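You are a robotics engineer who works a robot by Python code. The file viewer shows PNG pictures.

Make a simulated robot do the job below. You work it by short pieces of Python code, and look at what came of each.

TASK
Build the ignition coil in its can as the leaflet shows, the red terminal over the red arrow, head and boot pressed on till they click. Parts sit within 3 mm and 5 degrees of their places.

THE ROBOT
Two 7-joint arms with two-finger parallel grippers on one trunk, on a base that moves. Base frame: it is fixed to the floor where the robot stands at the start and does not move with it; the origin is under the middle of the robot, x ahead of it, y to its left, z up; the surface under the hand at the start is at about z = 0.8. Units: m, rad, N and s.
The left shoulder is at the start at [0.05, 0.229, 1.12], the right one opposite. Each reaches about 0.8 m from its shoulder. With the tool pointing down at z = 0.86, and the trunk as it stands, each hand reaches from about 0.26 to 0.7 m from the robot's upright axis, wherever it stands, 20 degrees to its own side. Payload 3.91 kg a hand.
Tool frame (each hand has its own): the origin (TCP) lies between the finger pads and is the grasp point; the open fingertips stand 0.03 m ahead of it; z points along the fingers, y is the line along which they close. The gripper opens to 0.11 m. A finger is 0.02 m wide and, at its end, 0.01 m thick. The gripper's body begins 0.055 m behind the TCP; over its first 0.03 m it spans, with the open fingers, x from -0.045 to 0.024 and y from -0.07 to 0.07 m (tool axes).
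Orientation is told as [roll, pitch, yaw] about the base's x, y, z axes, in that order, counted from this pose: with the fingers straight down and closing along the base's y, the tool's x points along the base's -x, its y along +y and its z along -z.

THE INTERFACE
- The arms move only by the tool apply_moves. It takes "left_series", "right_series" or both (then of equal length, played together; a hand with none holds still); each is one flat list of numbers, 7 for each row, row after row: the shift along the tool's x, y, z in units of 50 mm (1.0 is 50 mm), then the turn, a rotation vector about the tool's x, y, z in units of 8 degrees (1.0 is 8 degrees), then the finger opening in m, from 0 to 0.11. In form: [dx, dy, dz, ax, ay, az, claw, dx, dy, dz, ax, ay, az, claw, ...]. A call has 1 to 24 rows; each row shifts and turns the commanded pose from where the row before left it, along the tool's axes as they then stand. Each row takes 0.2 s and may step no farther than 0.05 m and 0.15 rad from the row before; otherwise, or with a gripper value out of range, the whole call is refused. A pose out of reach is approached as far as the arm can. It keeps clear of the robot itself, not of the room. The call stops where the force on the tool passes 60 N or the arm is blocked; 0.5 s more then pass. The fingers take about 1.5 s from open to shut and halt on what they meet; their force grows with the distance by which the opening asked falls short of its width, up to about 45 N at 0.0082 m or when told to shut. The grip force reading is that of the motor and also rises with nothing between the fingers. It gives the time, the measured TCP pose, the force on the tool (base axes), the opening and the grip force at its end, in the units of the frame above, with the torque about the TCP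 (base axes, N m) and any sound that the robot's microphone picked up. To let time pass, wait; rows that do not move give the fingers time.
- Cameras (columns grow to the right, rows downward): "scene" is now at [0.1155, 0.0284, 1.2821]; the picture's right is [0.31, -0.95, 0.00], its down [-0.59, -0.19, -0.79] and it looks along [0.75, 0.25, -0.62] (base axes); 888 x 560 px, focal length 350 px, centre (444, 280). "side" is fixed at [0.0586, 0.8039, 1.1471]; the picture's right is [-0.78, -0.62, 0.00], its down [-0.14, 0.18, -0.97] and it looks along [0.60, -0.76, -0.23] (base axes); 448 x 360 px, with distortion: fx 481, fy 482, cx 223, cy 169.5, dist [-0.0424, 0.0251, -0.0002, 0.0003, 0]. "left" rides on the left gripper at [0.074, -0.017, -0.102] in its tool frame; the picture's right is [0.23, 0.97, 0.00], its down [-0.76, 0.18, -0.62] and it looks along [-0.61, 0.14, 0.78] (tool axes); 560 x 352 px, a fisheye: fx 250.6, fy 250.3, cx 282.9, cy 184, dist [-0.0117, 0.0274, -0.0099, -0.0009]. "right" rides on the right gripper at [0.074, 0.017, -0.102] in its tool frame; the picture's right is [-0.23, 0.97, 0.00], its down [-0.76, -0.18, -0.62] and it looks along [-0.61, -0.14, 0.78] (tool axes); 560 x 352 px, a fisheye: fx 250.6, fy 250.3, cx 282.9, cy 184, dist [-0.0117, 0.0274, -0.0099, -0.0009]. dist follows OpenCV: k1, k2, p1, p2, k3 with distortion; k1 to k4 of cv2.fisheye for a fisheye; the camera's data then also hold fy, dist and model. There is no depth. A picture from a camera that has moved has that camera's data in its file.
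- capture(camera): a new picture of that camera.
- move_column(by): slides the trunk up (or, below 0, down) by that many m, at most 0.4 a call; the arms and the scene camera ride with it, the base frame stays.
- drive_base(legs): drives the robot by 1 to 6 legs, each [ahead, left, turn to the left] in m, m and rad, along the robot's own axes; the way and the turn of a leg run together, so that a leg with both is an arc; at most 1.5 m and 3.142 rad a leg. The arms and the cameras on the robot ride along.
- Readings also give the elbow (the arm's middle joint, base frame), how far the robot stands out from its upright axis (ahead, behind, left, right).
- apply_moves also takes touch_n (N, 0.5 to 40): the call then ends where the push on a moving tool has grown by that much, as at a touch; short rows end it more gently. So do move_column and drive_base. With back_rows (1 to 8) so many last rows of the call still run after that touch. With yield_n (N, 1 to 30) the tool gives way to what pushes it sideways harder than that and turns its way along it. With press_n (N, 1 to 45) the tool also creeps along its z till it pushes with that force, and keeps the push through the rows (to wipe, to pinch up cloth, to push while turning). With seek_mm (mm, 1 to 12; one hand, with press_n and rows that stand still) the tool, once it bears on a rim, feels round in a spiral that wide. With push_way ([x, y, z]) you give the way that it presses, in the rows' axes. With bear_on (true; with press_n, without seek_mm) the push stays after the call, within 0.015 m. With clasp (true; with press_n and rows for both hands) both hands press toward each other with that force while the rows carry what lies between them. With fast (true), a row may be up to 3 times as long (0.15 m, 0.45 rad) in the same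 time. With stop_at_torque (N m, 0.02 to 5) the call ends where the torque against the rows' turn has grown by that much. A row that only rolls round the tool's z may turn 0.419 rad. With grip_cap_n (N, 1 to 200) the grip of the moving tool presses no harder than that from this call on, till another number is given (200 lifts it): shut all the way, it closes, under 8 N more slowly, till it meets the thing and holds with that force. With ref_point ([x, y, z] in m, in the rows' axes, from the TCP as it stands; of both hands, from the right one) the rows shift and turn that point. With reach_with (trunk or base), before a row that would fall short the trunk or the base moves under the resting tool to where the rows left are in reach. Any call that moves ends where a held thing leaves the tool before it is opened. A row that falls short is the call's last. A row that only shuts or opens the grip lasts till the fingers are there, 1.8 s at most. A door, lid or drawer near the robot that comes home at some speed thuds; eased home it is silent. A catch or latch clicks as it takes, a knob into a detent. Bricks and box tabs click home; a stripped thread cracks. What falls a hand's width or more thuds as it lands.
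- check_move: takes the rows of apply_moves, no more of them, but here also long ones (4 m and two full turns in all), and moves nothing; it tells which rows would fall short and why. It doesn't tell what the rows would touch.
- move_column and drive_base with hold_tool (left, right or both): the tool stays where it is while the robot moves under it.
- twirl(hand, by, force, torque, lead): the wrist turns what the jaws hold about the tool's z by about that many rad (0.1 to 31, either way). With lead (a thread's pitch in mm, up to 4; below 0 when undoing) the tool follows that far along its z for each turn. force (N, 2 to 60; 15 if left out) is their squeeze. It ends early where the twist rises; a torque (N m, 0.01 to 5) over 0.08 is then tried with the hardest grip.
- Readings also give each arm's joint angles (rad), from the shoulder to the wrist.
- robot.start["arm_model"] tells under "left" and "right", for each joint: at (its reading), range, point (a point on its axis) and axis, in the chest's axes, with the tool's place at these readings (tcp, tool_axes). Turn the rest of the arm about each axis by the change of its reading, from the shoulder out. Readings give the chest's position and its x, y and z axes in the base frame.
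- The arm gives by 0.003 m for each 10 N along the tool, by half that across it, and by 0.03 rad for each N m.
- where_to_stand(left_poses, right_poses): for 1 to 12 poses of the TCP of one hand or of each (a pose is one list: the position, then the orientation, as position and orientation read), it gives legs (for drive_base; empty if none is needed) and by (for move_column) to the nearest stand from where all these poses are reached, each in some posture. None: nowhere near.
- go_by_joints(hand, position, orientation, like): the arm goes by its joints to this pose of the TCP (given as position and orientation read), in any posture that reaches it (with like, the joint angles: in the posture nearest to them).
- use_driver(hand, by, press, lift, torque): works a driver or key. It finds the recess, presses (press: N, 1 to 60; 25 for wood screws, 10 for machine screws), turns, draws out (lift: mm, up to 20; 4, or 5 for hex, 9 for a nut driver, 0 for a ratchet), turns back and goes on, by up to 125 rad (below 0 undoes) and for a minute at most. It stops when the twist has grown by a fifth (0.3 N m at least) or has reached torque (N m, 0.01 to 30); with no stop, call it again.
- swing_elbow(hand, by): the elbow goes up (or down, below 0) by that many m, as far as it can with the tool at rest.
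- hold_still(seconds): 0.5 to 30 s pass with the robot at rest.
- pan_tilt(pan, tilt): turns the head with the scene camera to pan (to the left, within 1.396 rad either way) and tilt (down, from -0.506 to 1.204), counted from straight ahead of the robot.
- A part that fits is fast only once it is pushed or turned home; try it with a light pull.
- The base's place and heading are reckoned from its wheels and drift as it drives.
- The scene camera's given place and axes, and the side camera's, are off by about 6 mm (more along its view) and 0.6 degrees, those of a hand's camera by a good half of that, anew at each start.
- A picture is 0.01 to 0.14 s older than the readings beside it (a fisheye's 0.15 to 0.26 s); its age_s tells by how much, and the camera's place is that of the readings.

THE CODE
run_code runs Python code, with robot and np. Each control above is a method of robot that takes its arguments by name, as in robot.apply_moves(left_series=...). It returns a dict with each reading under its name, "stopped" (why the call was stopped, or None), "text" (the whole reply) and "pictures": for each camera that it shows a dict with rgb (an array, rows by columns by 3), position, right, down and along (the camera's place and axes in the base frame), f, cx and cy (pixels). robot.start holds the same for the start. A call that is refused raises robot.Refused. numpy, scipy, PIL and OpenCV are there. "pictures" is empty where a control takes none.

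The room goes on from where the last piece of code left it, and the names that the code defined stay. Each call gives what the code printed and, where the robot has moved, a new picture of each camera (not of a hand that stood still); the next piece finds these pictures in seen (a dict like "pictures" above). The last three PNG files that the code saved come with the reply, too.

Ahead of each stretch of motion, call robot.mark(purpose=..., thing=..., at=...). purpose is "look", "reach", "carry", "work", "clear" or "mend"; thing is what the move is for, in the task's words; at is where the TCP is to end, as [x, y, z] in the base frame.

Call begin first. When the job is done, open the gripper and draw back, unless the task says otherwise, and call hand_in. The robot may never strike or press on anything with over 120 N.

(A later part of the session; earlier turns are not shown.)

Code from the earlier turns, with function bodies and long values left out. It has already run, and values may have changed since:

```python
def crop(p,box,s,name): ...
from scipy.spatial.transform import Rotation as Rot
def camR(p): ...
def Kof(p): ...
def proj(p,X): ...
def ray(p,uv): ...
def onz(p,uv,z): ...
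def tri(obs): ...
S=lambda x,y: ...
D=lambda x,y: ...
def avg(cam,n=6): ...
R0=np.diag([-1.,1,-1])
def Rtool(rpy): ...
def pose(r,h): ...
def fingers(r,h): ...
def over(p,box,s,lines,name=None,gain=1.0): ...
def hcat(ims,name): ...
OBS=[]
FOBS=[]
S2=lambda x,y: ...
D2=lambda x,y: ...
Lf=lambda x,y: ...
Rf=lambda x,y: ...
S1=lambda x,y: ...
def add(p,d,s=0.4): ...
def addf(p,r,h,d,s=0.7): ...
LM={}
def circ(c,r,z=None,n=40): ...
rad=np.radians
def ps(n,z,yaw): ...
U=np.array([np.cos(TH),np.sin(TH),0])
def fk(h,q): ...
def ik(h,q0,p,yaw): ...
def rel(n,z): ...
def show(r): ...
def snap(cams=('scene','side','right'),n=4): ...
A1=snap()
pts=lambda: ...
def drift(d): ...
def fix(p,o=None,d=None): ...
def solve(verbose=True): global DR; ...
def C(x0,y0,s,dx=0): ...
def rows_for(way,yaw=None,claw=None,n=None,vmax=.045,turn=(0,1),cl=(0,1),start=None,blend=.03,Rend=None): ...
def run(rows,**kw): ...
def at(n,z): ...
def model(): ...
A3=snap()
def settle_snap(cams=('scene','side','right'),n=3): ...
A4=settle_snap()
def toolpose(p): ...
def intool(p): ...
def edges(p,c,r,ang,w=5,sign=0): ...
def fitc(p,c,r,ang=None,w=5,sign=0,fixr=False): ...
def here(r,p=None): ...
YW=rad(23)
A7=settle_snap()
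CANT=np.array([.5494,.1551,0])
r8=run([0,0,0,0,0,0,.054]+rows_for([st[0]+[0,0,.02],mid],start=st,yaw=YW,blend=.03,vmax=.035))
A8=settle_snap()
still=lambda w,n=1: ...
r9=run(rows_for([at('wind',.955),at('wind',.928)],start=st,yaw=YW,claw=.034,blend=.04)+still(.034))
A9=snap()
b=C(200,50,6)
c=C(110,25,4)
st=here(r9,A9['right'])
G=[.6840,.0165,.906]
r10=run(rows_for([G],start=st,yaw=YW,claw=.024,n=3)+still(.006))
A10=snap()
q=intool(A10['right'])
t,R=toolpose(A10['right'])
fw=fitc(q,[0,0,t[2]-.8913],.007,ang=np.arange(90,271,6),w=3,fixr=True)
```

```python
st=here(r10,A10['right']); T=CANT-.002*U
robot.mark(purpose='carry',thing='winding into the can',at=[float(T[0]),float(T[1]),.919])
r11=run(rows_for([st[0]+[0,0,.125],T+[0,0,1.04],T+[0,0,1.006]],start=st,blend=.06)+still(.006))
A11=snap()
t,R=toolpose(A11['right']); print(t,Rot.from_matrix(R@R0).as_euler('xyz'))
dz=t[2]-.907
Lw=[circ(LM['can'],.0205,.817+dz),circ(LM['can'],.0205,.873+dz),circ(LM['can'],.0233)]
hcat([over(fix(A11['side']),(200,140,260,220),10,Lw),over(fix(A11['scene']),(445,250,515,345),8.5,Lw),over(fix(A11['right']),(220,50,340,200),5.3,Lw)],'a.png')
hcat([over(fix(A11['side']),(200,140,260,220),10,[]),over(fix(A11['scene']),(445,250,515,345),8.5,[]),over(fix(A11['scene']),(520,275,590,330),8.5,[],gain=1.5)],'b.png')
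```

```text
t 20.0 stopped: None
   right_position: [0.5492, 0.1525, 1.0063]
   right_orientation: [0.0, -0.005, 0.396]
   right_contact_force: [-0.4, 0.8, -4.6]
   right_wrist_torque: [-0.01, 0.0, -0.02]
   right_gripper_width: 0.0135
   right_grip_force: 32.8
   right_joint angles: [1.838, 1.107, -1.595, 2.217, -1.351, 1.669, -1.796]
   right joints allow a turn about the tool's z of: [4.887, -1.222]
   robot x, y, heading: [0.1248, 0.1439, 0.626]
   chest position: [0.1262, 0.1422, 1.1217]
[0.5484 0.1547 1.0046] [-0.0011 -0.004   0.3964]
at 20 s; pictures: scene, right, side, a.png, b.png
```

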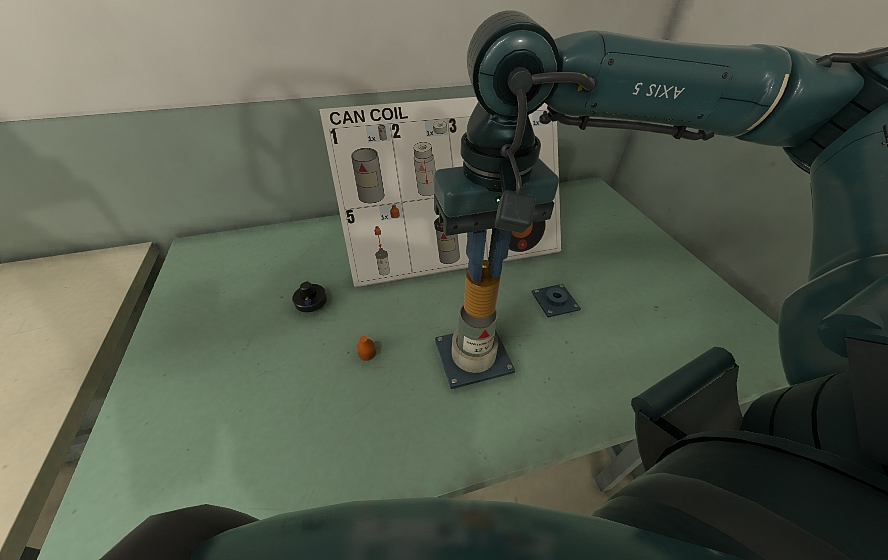

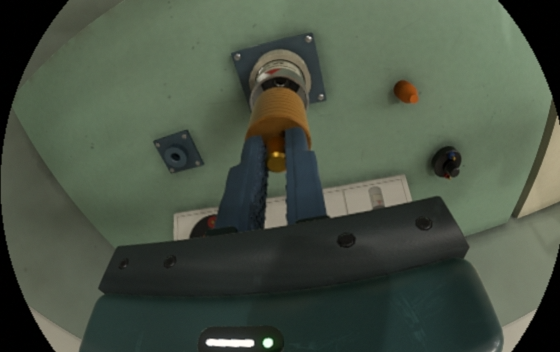

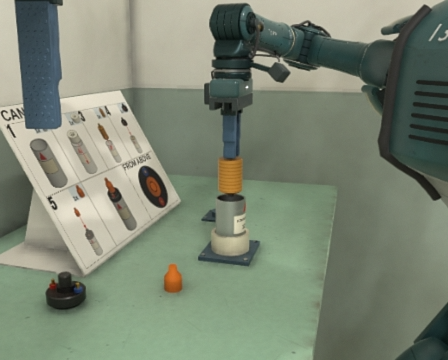

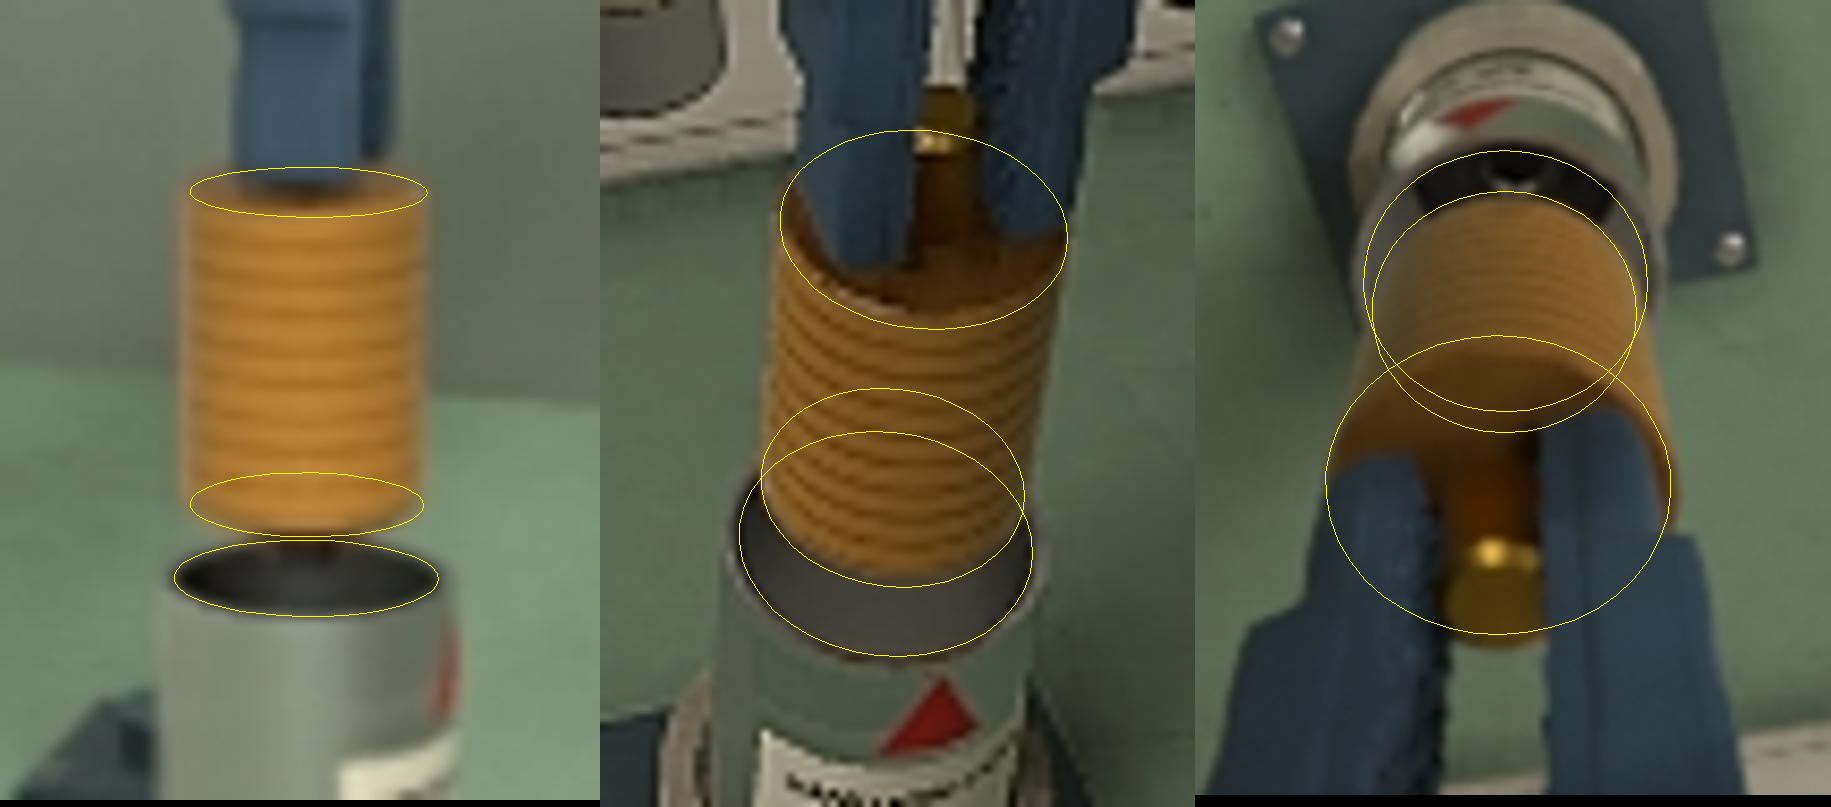

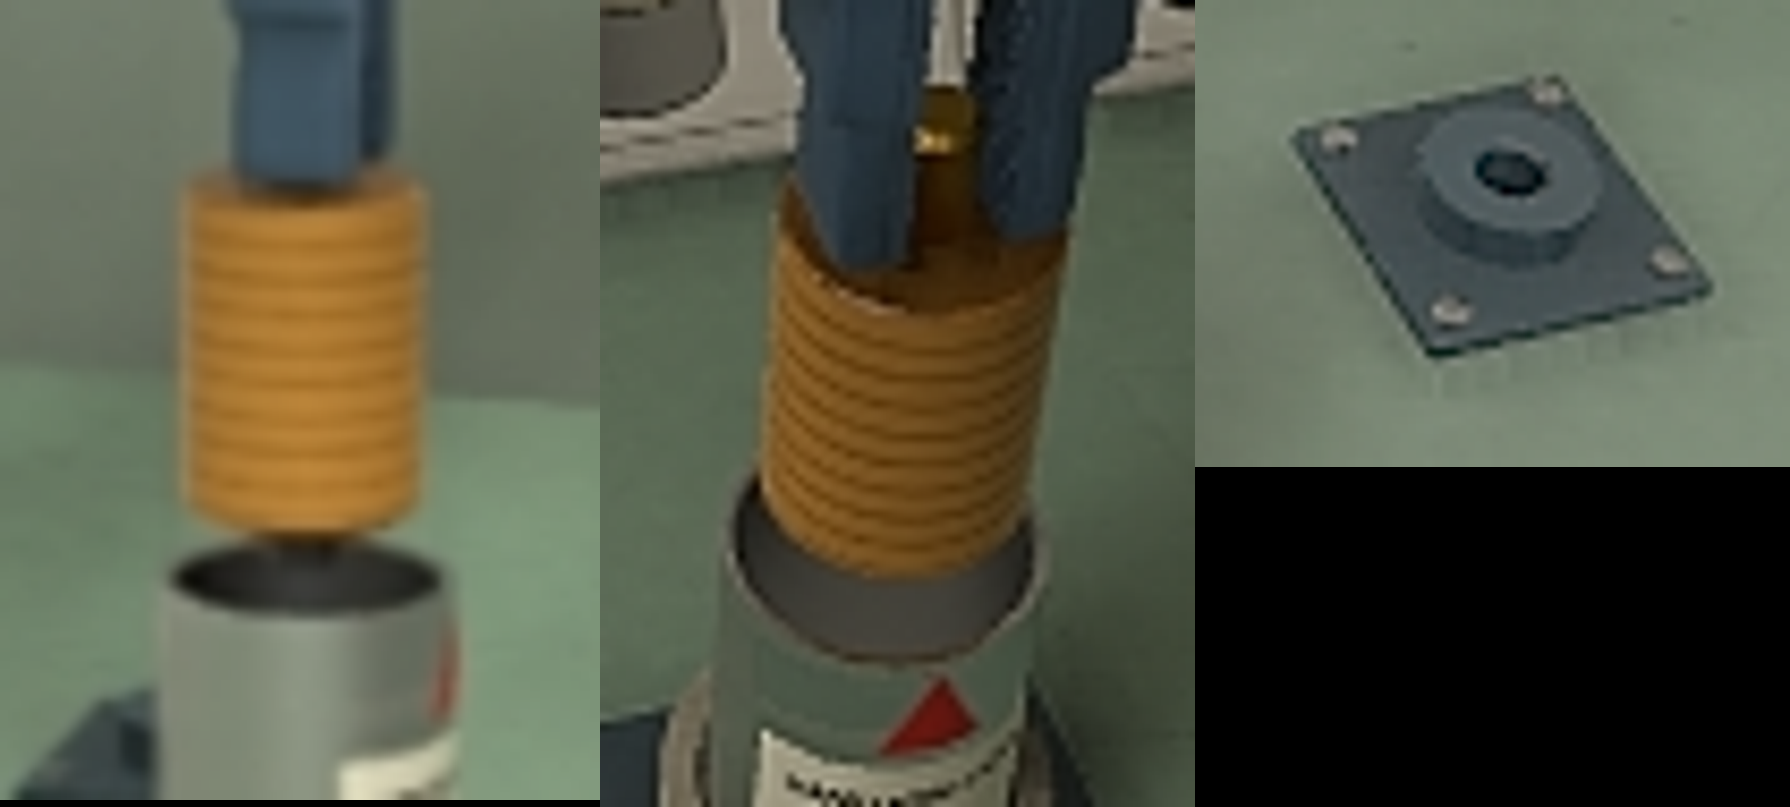

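```python
w=.006
rows=[.0007/.05,.0002/.05,.1,0,0,0,w]*2+[0,0,.1,0,0,0,w]*13+[0,0,.06,0,0,0,w]*7
r12=run(rows,touch_n=7)
A12=snap()
t,R=toolpose(A12['right']); print(t,Rot.from_matrix(R@R0).as_euler('xyz'))
hcat([over(fix(A12['side']),(200,165,260,225),10,[]),over(fix(A12['scene']),(445,280,515,350),8.5,[],gain=1.4),over(fix(A12['right']),(210,80,350,220),4.3,[],gain=1.4)],'a.png')
```

```text
t 24.5 stopped: stopped in row 20 (right hand): the force on the tool changed by as much as was asked; the commanded pose now lies on the row's line, as far along as the tool got
   right_position: [0.5482, 0.1528, 0.9235]
   right_orientation: [0.0, -0.007, 0.396]
   right_contact_force: [0.1, 0.3, -2.9]
   right_wrist_torque: [0.0, 0.0, 0.06]
   right_gripper_width: 0.0135
   right_grip_force: 32.6
   right_joint angles: [1.688, 1.121, -1.726, 2.255, -1.569, 1.499, -1.784]
   right joints allow a turn about the tool's z of: [4.712, -1.222]
   robot x, y, heading: [0.1248, 0.1439, 0.626]
   chest position: [0.125, 0.1426, 1.1189]
   stopped in row 20 (right hand): the force on the tool changed by as much as was asked; the commanded pose now lies on the row's line, as far along as the tool got
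[0.5475 0.1529 0.9241] [ 0.0003 -0.0062  0.3966]
at 25 s; pictures: scene, right, side, a.png
```

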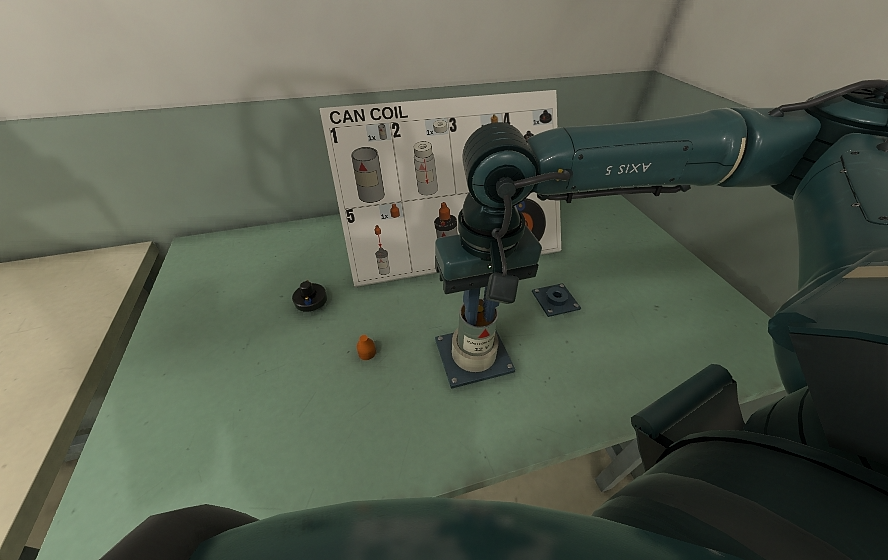

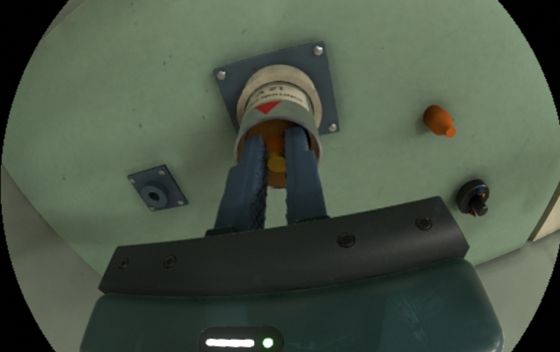

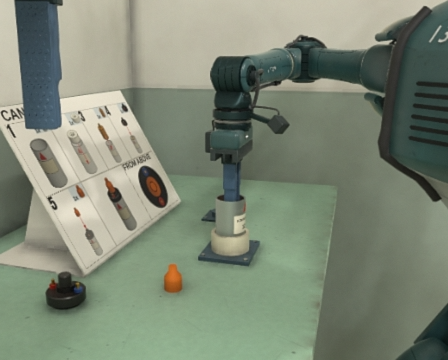

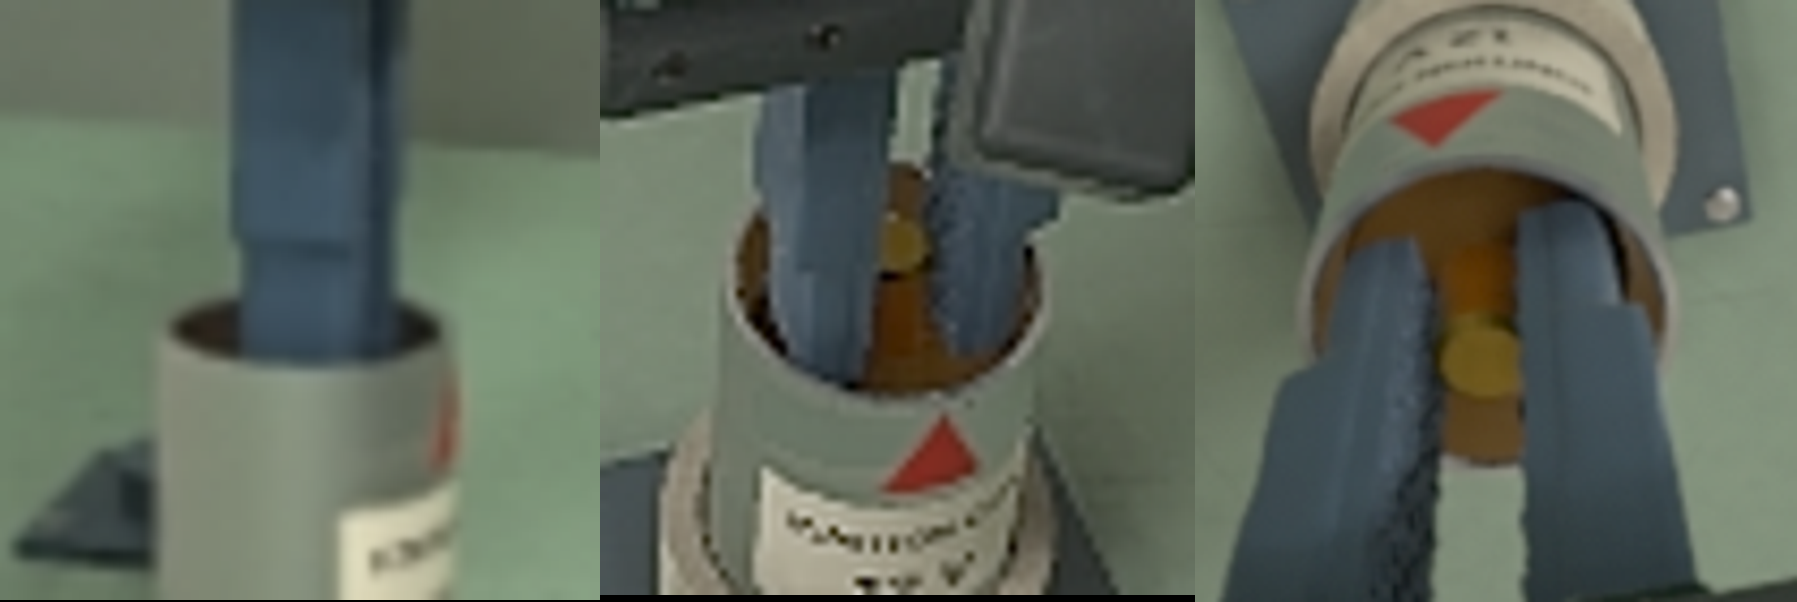

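```python
robot.mark(purpose='clear',thing='winding',at=[.549,.154,.96])
w=.0175
r13=run(still(w)+[-.02,.01,-.1,0,0,0,w]+[0,0,-.3,0,0,0,w]+[0,0,-.25,0,0,0,.024]+[0,0,-.08,0,0,0,.03])
A13=snap()
t,R=toolpose(A13['right']); print(t,Rot.from_matrix(R@R0).as_euler('xyz'))
Lw=[circ(LM['can'],.007,.907),circ(LM['can'],.0205,.889),circ(LM['can'],.0233)]
hcat([over(fix(A13['side']),(200,165,260,225),10,Lw),over(fix(A13['scene']),(445,280,515,350),8.5,Lw,gain=1.4),over(fix(A13['right']),(210,50,350,190),4.3,Lw,gain=1.4)],'a.png')
hcat([over(fix(A13['side']),(200,165,260,225),10,[]),over(fix(A13['scene']),(445,280,515,350),8.5,[],gain=1.4),over(fix(A13['right']),(210,50,350,190),4.3,[],gain=1.4)],'b.png')
```

```text
t 26.1 stopped: None
   right_position: [0.5483, 0.1533, 0.9599]
   right_orientation: [0.002, -0.004, 0.398]
   right_contact_force: [-0.2, 0.1, 0.5]
   right_wrist_torque: [-0.02, -0.03, -0.02]
   right_gripper_width: 0.0294
   right_grip_force: 0.0
   right_joint angles: [1.751, 1.121, -1.66, 2.248, -1.47, 1.576, -1.791]
   right joints allow a turn about the tool's z of: [4.712, -1.222]
   robot x, y, heading: [0.1248, 0.1439, 0.626]
   chest position: [0.125, 0.1426, 1.119]
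[0.547  0.1552 0.9595] [ 0.0025 -0.0058  0.3994]
at 26 s; pictures: scene, right, side, a.png, b.png
```

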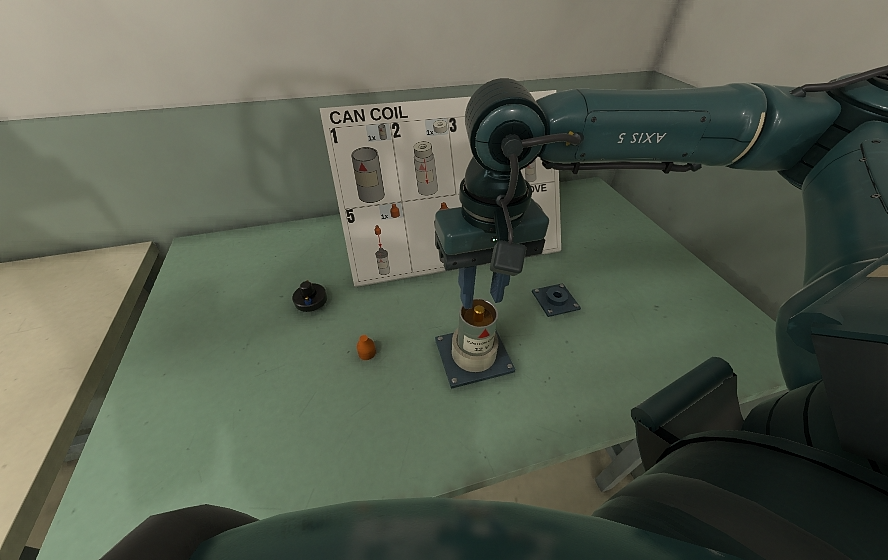

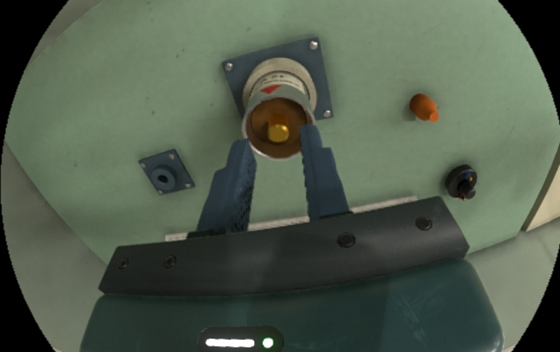

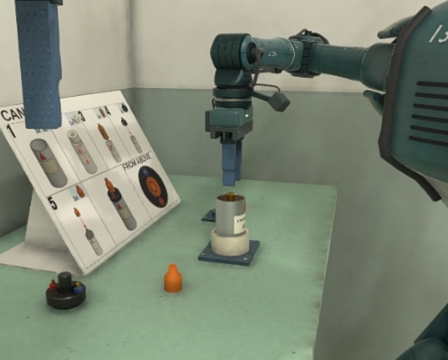

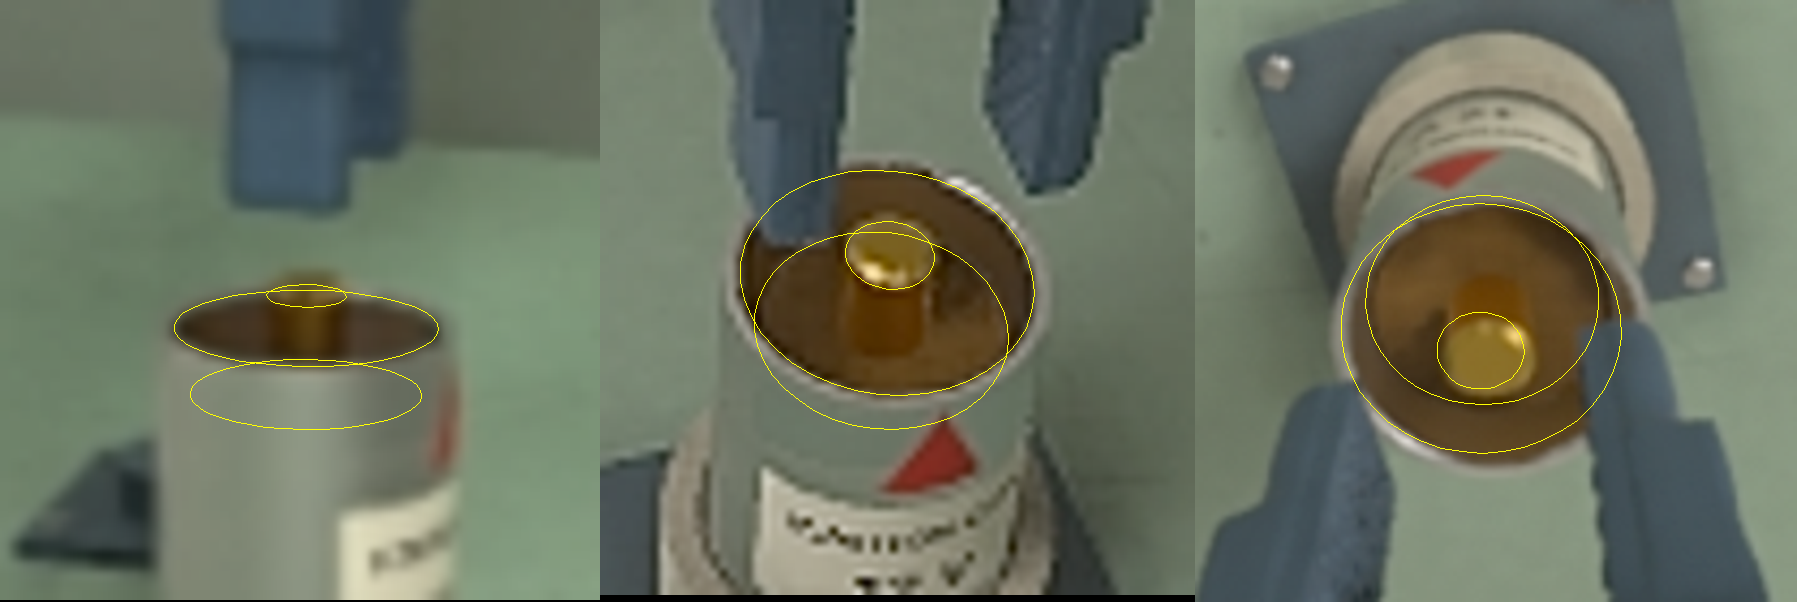

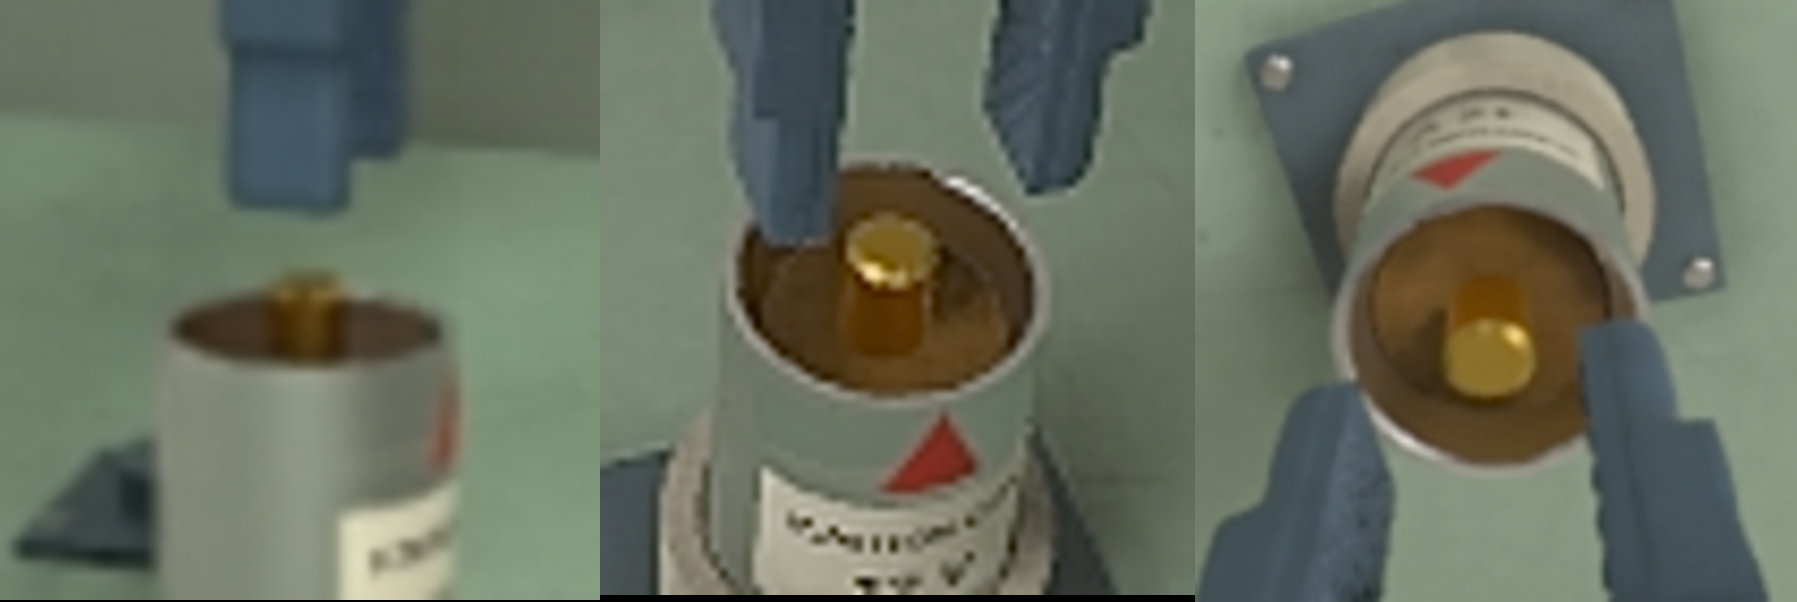

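```python
st=here(r13,A13['right']); print(st[0])
d=LM['red']-LM['blue']; print(np.degrees(np.arctan2(d[1],d[0])))
rows=rows_for([at('head',.94)+np.array([-.01,0,0]),at('head',.872)],start=st,yaw=rad(-159),claw=.074,blend=.07)
c=robot.check_move(right_series=rows)['text']; print(len(rows)//7,c)
if 'every row is in reach' in c:
    robot.mark(purpose='reach',thing='head',at=at('head',.838))
    r14=run(rows)
    A14=snap()
    t,R=toolpose(A14['right']); print(t,Rot.from_matrix(R@R0).as_euler('xyz'))
    Lh=[circ(LM['head'],.009),circ(LM['head'],.028,.819),circ(LM['head'],.028,.805)]+[LM['red'][None],LM['blue'][None]]
    hcat([over(fix(A14['right']),(210,60,350,190),6,Lh,gain=1.5),over(fix(A14['right']),(210,60,350,190),6,[],gain=1.5)],'a.png')
    hcat([over(fix(A14['side']),(35,255,100,320),10,Lh,gain=1.5),over(fix(A14['scene']),(280,260,340,320),10,Lh,gain=1.5)],'b.png')
```

```text
[0.5475 0.1544 0.9597]
21.341227050676334
24 every row is in reach
t 31.4 stopped: None
   right_position: [0.6244, 0.4457, 0.872]
   right_orientation: [0.001, -0.005, -2.78]
   right_contact_force: [0.2, 0.6, -0.2]
   right_wrist_torque: [0.03, 0.01, -0.01]
   right_gripper_width: 0.0734
   right_grip_force: 0.0
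   right_joint angles: [1.548, 0.101, -1.763, 0.895, -1.464, 1.408, 1.049]
   right joints allow a turn about the tool's z of: [1.92, -4.014]
   robot x, y, heading: [0.1248, 0.1439, 0.626]
   chest position: [0.125, 0.1426, 1.119]
[0.6238 0.4471 0.8703] [ 0.0009 -0.0033 -2.7789]
at 31 s; pictures: scene, right, side, a.png, b.png
```

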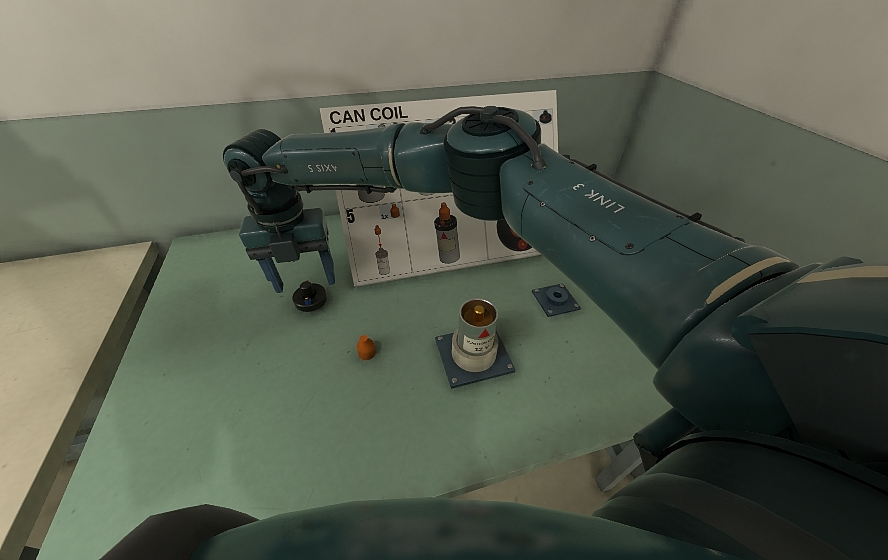

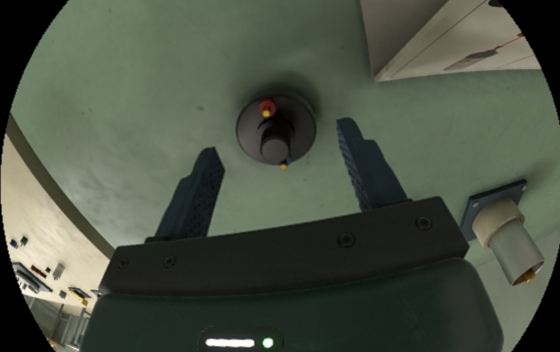

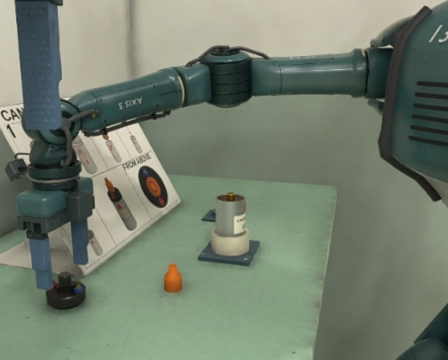

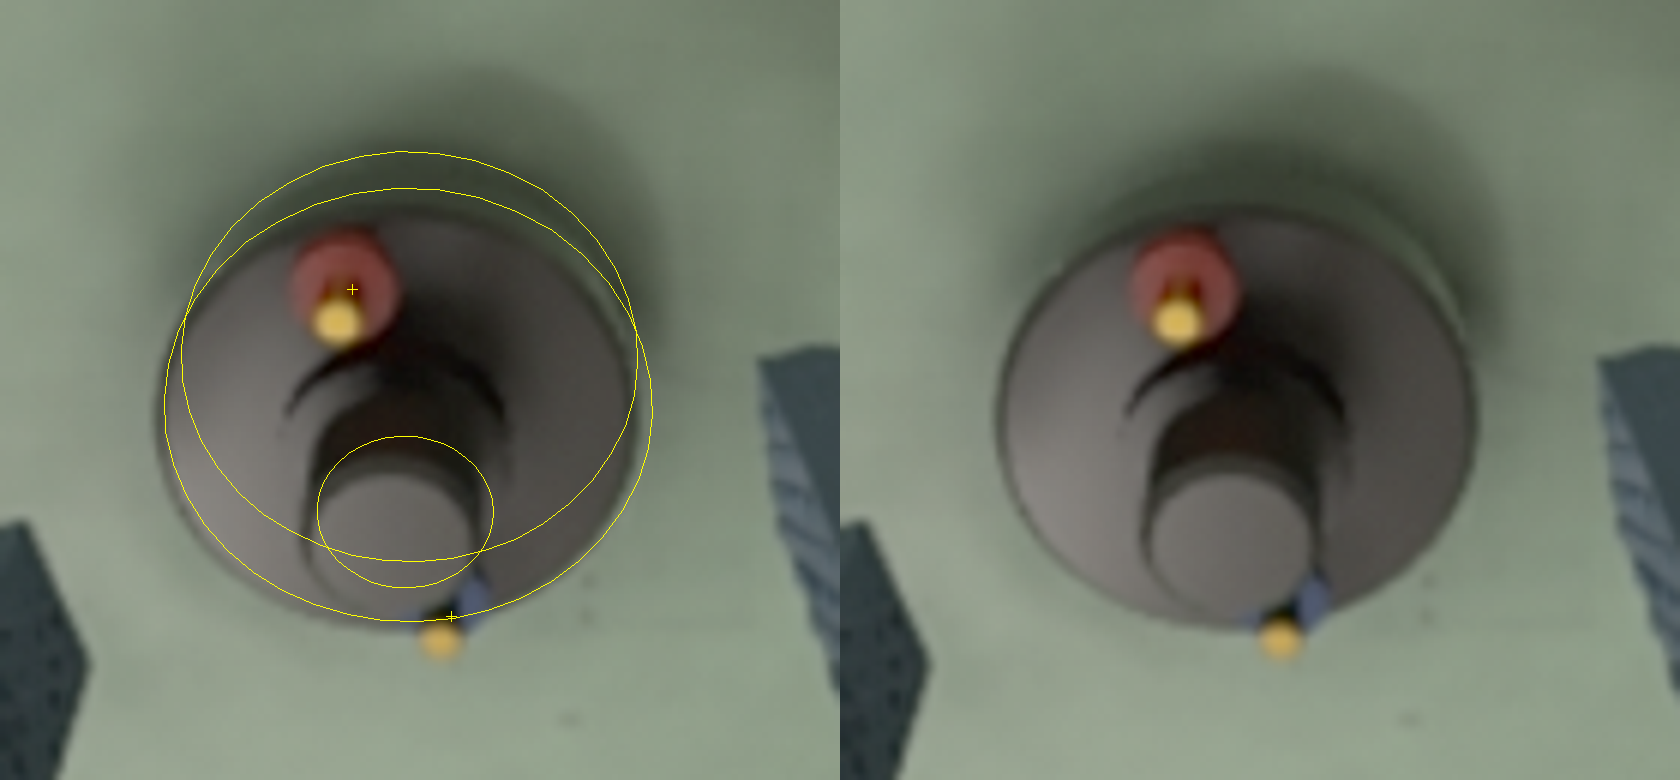

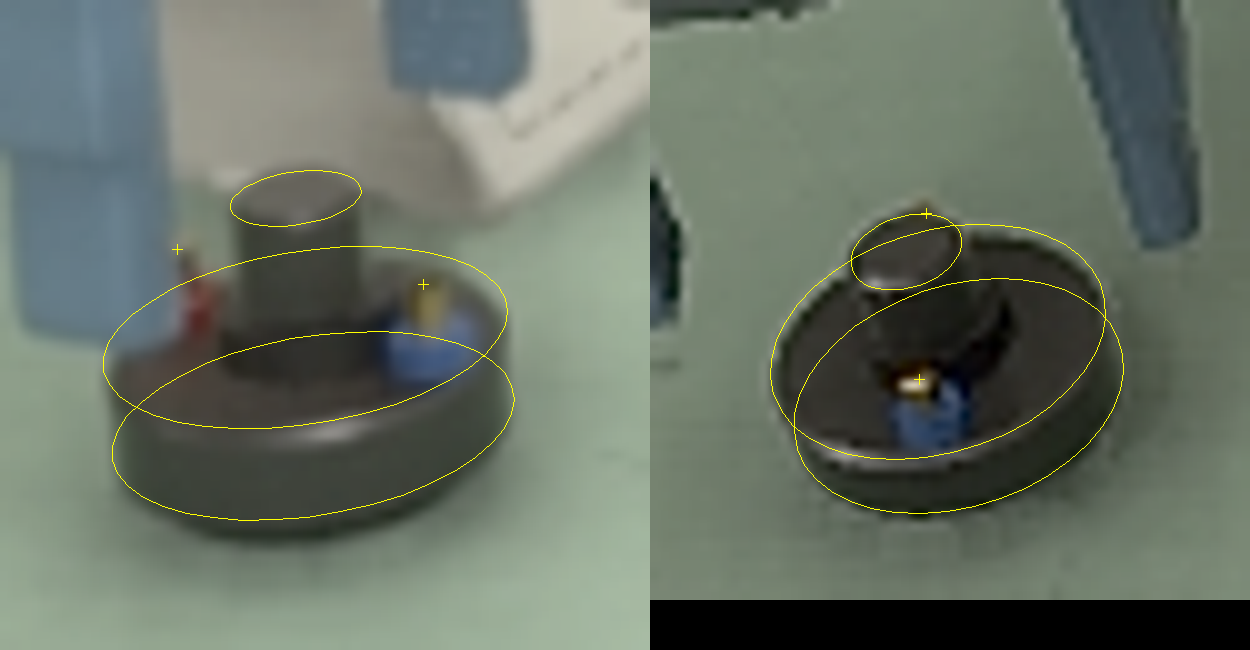

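```python
q=intool(A14['right']); b=C(210,60,6)
zt=.8712
for dz in (-.002,0,.002):
    rd,bl=onz(q,[b(338,324),b(440,641)],zt-.831+dz); print(dz,'term mid',(rd+bl)/2,'len',np.linalg.norm(rd-bl),'ang',np.degrees(np.arctan2(*(rd-bl)[1::-1])),'tower',onz(q,b(392,544),zt-.8405+dz),fitc(q,[-.002,-.001,zt-.817+dz],.028,ang=np.arange(95,290,5),w=3))
t,R=here(r14,A14['right']); print('LM head in tool',R.T@(LM['head']-t))
hcat([over(fix(A14['side']),(25,235,105,320),9,fingers(r14,'right')+[LM['head'][None]],gain=1.5),over(fix(A14['scene']),(260,255,350,320),10,fingers(r14,'right')+[LM['head'][None]],gain=1.5)],'b.png')
```

```text
-0.002 term mid [-0.0017 -0.0019  0.0382] len 0.04066885220601661 ang -0.86075235866445 tower [-0.0025 -0.0019  0.0287] (array([-0.0016, -0.0019,  0.0522]), 0.02824, 0.0001)
0 term mid [-0.0028 -0.0022  0.0402] len 0.041244941315591456 ang -0.8607523586644453 tower [-0.0037 -0.0022  0.0307] (array([-0.0025, -0.0022,  0.0542]), 0.02861, 9e-05)
0.002 term mid [-0.0038 -0.0025  0.0422] len 0.04182103042516629 ang -0.8607523586644503 tower [-0.0049 -0.0026  0.0327] (array([-0.0035, -0.0025,  0.0562]), 0.02899, 0.0001)
LM head in tool [-0.0002 -0.0005  0.0307]
at 31 s; pictures: b.png
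```

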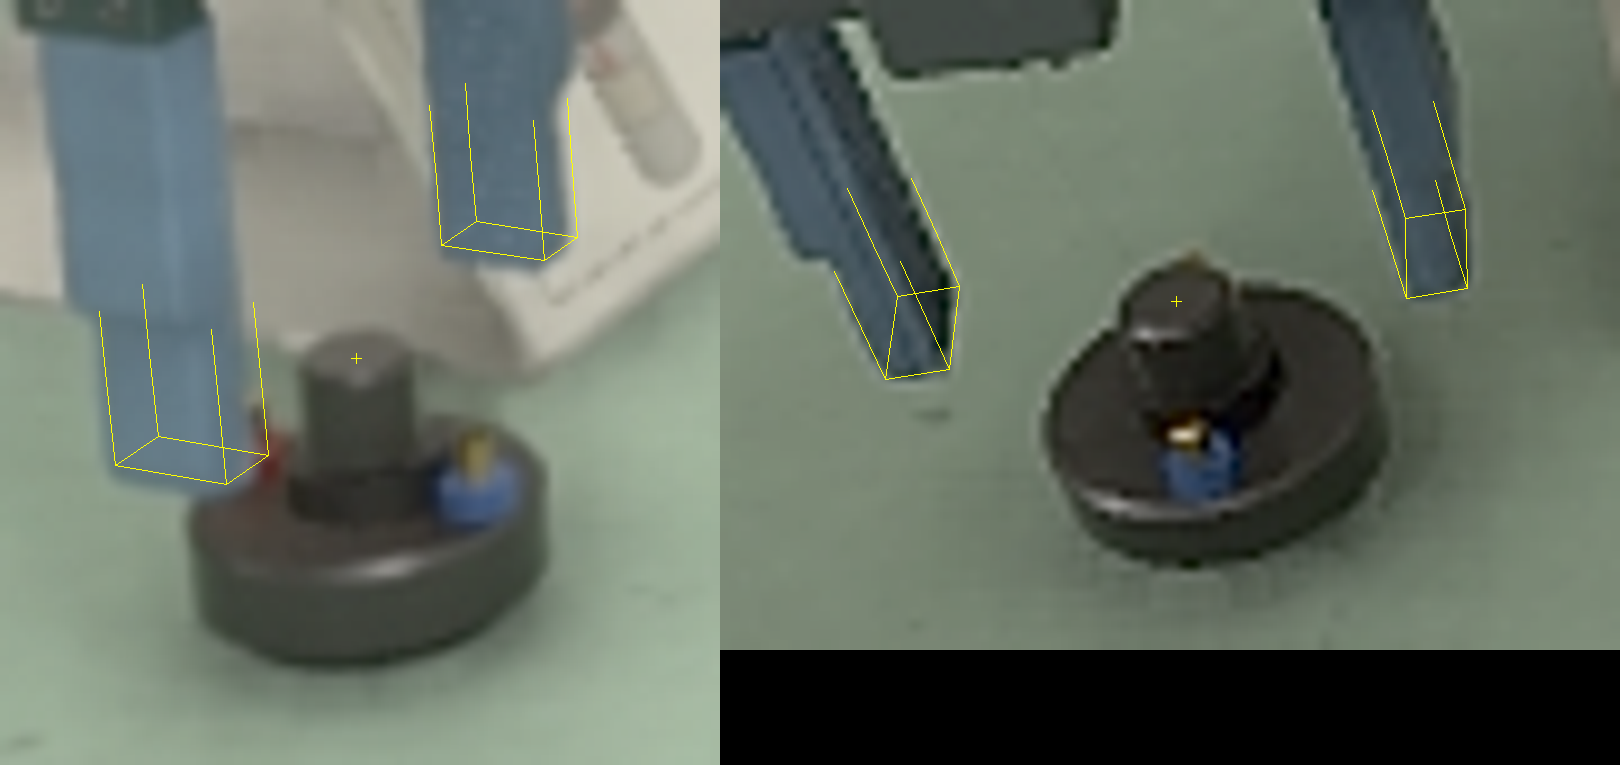

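```python
t,R=here(r14,A14['right']); G=t+R@[-.0015,-.0014,0]; G[2]=.8368
r15=run(rows_for([G],start=(t,R),Rend=R@Rot.from_rotvec([0,0,rad(-.9)]).as_matrix(),claw=.066,n=4)+still(.044))
A15=snap()
t,R=toolpose(A15['right']); print(t,Rot.from_matrix(R@R0).as_euler('xyz'))
zt=here(r15,A15['right'])[0][2]; q=intool(A15['right'])
Lh=[circ([0,0,zt-.8405],.009),circ([0,0,zt-.817],.028),np.array([[.0205,0,zt-.831]]),np.array([[-.0205,0,zt-.831]])]
hcat([over(q,(205,90,355,230),6,Lh,gain=1.5),over(fix(A15['side']),(25,245,105,330),9,[],gain=1.5)],'a.png')
```

```text
t 32.9 stopped: None
   right_position: [0.6235, 0.446, 0.8364]
   right_orientation: [0.005, -0.005, -2.762]
   right_contact_force: [-0.2, -0.1, -0.2]
   right_wrist_torque: [0.01, -0.02, 0.0]
   right_gripper_width: 0.0551
   right_grip_force: 44.9
   right_joint angles: [1.489, 0.08, -1.782, 0.859, -1.487, 1.358, 1.023]
   right joints allow a turn about the tool's z of: [1.92, -4.014]
   robot x, y, heading: [0.1248, 0.1439, 0.626]
   chest position: [0.125, 0.1426, 1.119]
[0.6216 0.4471 0.8375] [ 0.004  -0.0046 -2.7617]
at 33 s; pictures: scene, right, side, a.png
```

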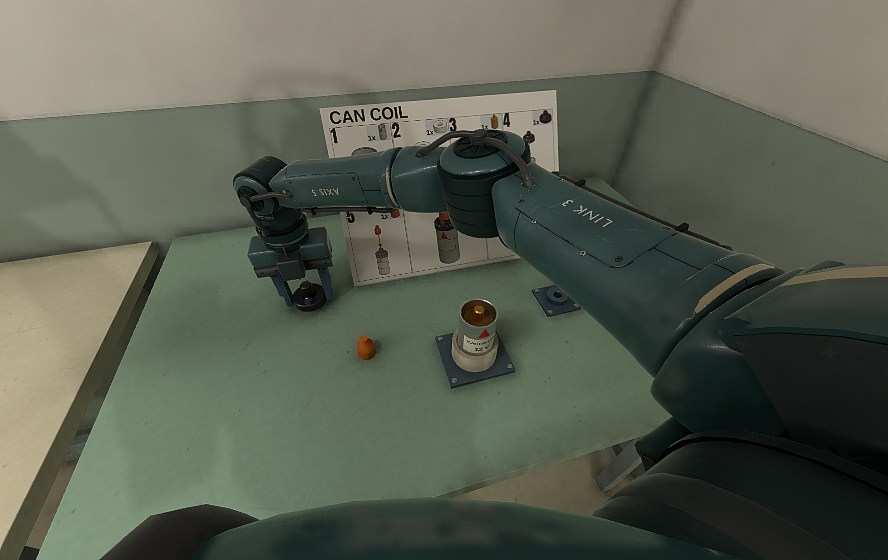

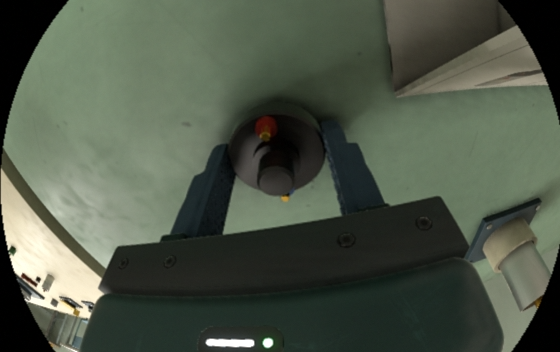

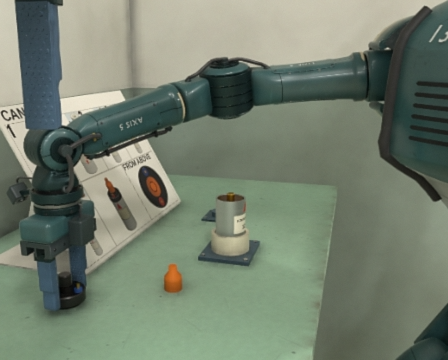

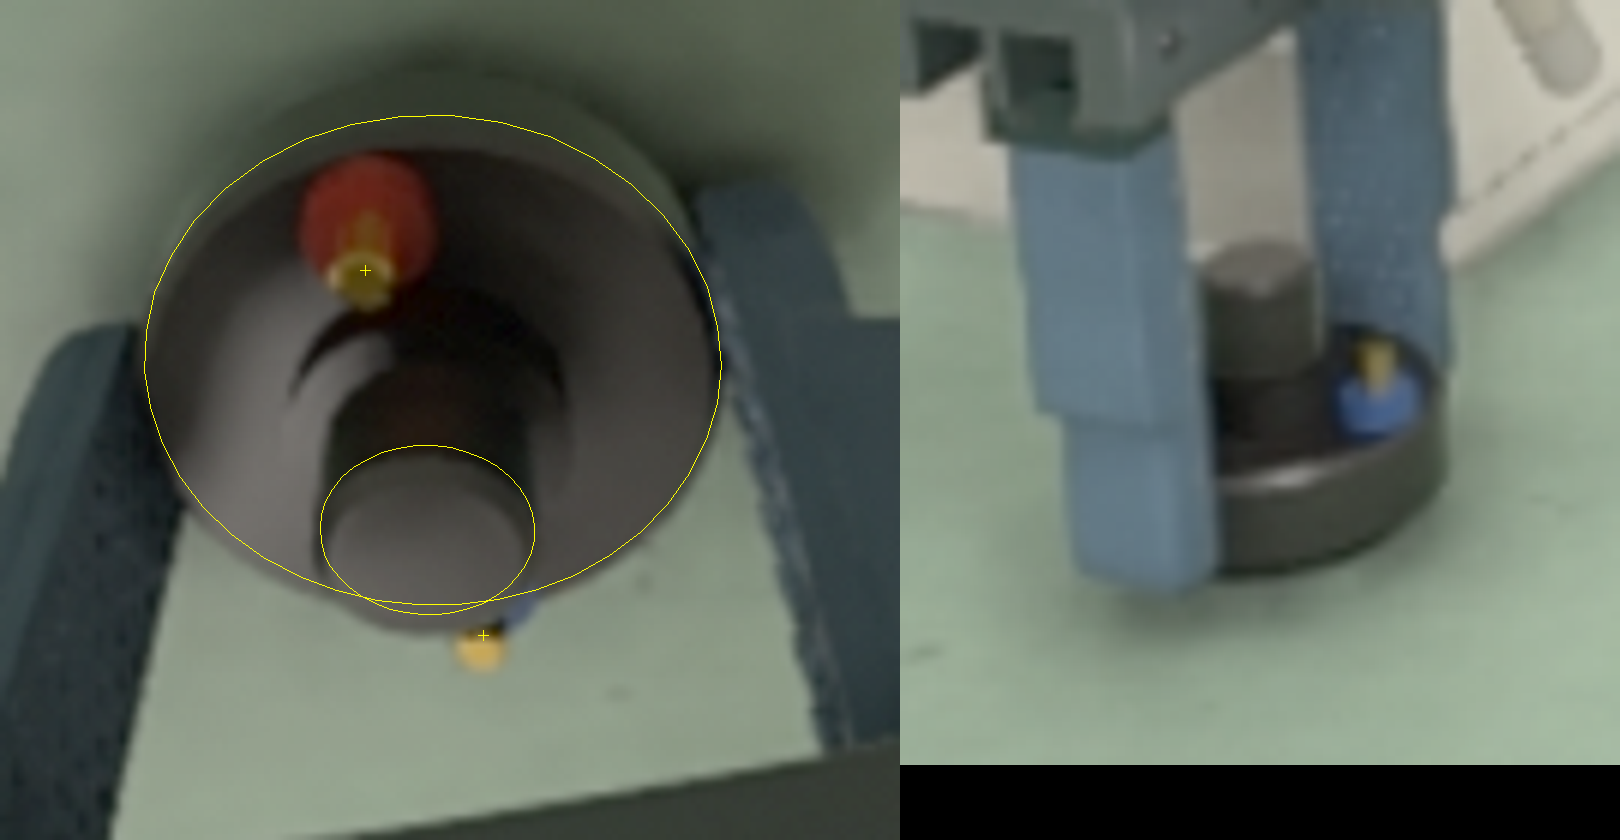

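```python
b=C(205,90,6); rd,bl=onz(q,[b(362,282),b(481,651)],zt-.831); hang=np.degrees(np.arctan2(*(rd-bl)[1::-1])); print('head in tool',(rd+bl)/2,hang)
def oncyl(p,uv,c,r):
    d=ray(p,uv); o=p['position'][:2]-c[:2]; A=d[:2]@d[:2]; B=2*o@d[:2]; Cc=o@o-r*r
    X=p['position']+d*(-B-np.sqrt(B*B-4*A*Cc))/(2*A); return round(np.degrees(np.arctan2(X[1]-c[1],X[0]-c[0]))%360,1),round(X[2],4)
p=fix(A12['right']); cc=fitc(p,LM['can'],.0235,ang=np.arange(125,285,5),w=2); print(cc); b=C(210,80,4.3,1195)
print([oncyl(p,b(*u),cc[0],.026) for u in [(1433,147),(1391,119),(1504,92)]])
p=fix(A1['scene']); cc=fitc(p,LM['can'],.0235,w=2,sign=1); print(cc); a=C(425,250,8)
print([oncyl(p,a(*u),cc[0],.026) for u in [(486,632),(426,706),(521,685)]])
t,R=here(r15,A15['right']); T=CANT-.001*U
turn=rad(22.8)-np.arctan2(-R[1,0],-R[0,0])
rows=rows_for([t+[0,0,.11],T+[0,0,.98],T+[0,0,.950]],start=(t,R),yaw=rad(22.8),Rend=Rot.from_rotvec([0,0,turn]).as_matrix()@R,blend=.08)
c=robot.check_move(right_series=rows)['text']; print(len(rows)//7,c)
if 'every row is in reach' in c:
    robot.mark(purpose='carry',thing='head onto the can, red terminal over the red arrow',at=[float(T[0]),float(T[1]),.934])
    r16=run(rows)
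    A16=snap()
    t,R=toolpose(A16['right']); print(t,Rot.from_matrix(R@R0).as_euler('xyz'))
    dz=here(r16,A16['right'])[0][2]-zt
    def headmodel(dz):
        c=LM['can']; e=np.array([np.cos(rad(202.8)),np.sin(rad(202.8)),0])
        return [circ(c,.009,.8405+dz),circ(c,.028,.8175+dz),circ(c,.028,.805+dz),circ(c+.0205*e,.002,.831+dz),circ(c-.0205*e,.002,.831+dz),circ(c,.0233),np.array([c+.026*e-[0,0,.025],c+.026*e])]
    def three(A,L,name,g=1.4): hcat([over(fix(A['side']),(200,155,260,225),10,L,gain=g),over(fix(A['scene']),(445,268,515,350),8.5,L,gain=g),over(fix(A['right']),(210,60,350,220),4.3,L,gain=g)],name)
    three(A16,headmodel(dz),'a.png'); three(A16,[],'b.png')
```

```text
head in tool [-0.0014 -0.0006  0.006 ] 0.08845739334253182
(array([0.5514, 0.1542, 0.9012]), 0.02492, 9e-05)
[(np.float64(204.7), np.float64(0.8946)), (np.float64(223.1), np.float64(0.8753)), (np.float64(183.9), np.float64(0.8761))]
(array([0.549 , 0.1548, 0.9012]), 0.0234, 0.00019)
[(np.float64(204.3), np.float64(0.899)), (np.float64(185.5), np.float64(0.8802)), (np.float64(224.6), np.float64(0.879))]
23 every row is in reach
t 37.9 stopped: None
   right_position: [0.5489, 0.1531, 0.9482]
   right_orientation: [0.004, -0.009, 0.396]
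   right_contact_force: [0.0, -0.1, -1.4]
   right_wrist_torque: [0.0, 0.01, 0.0]
   right_gripper_width: 0.0551
   right_grip_force: 45.3
   right_joint angles: [1.7, 1.126, -1.644, 2.251, -1.508, 1.562, -1.791]
   right joints allow a turn about the tool's z of: [4.712, -1.222]
   robot x, y, heading: [0.1248, 0.1439, 0.626]
   chest position: [0.125, 0.1425, 1.1187]
[0.5501 0.1546 0.949 ] [ 0.0075 -0.0097  0.3969]
at 38 s; pictures: scene, right, side, a.png, b.png
```

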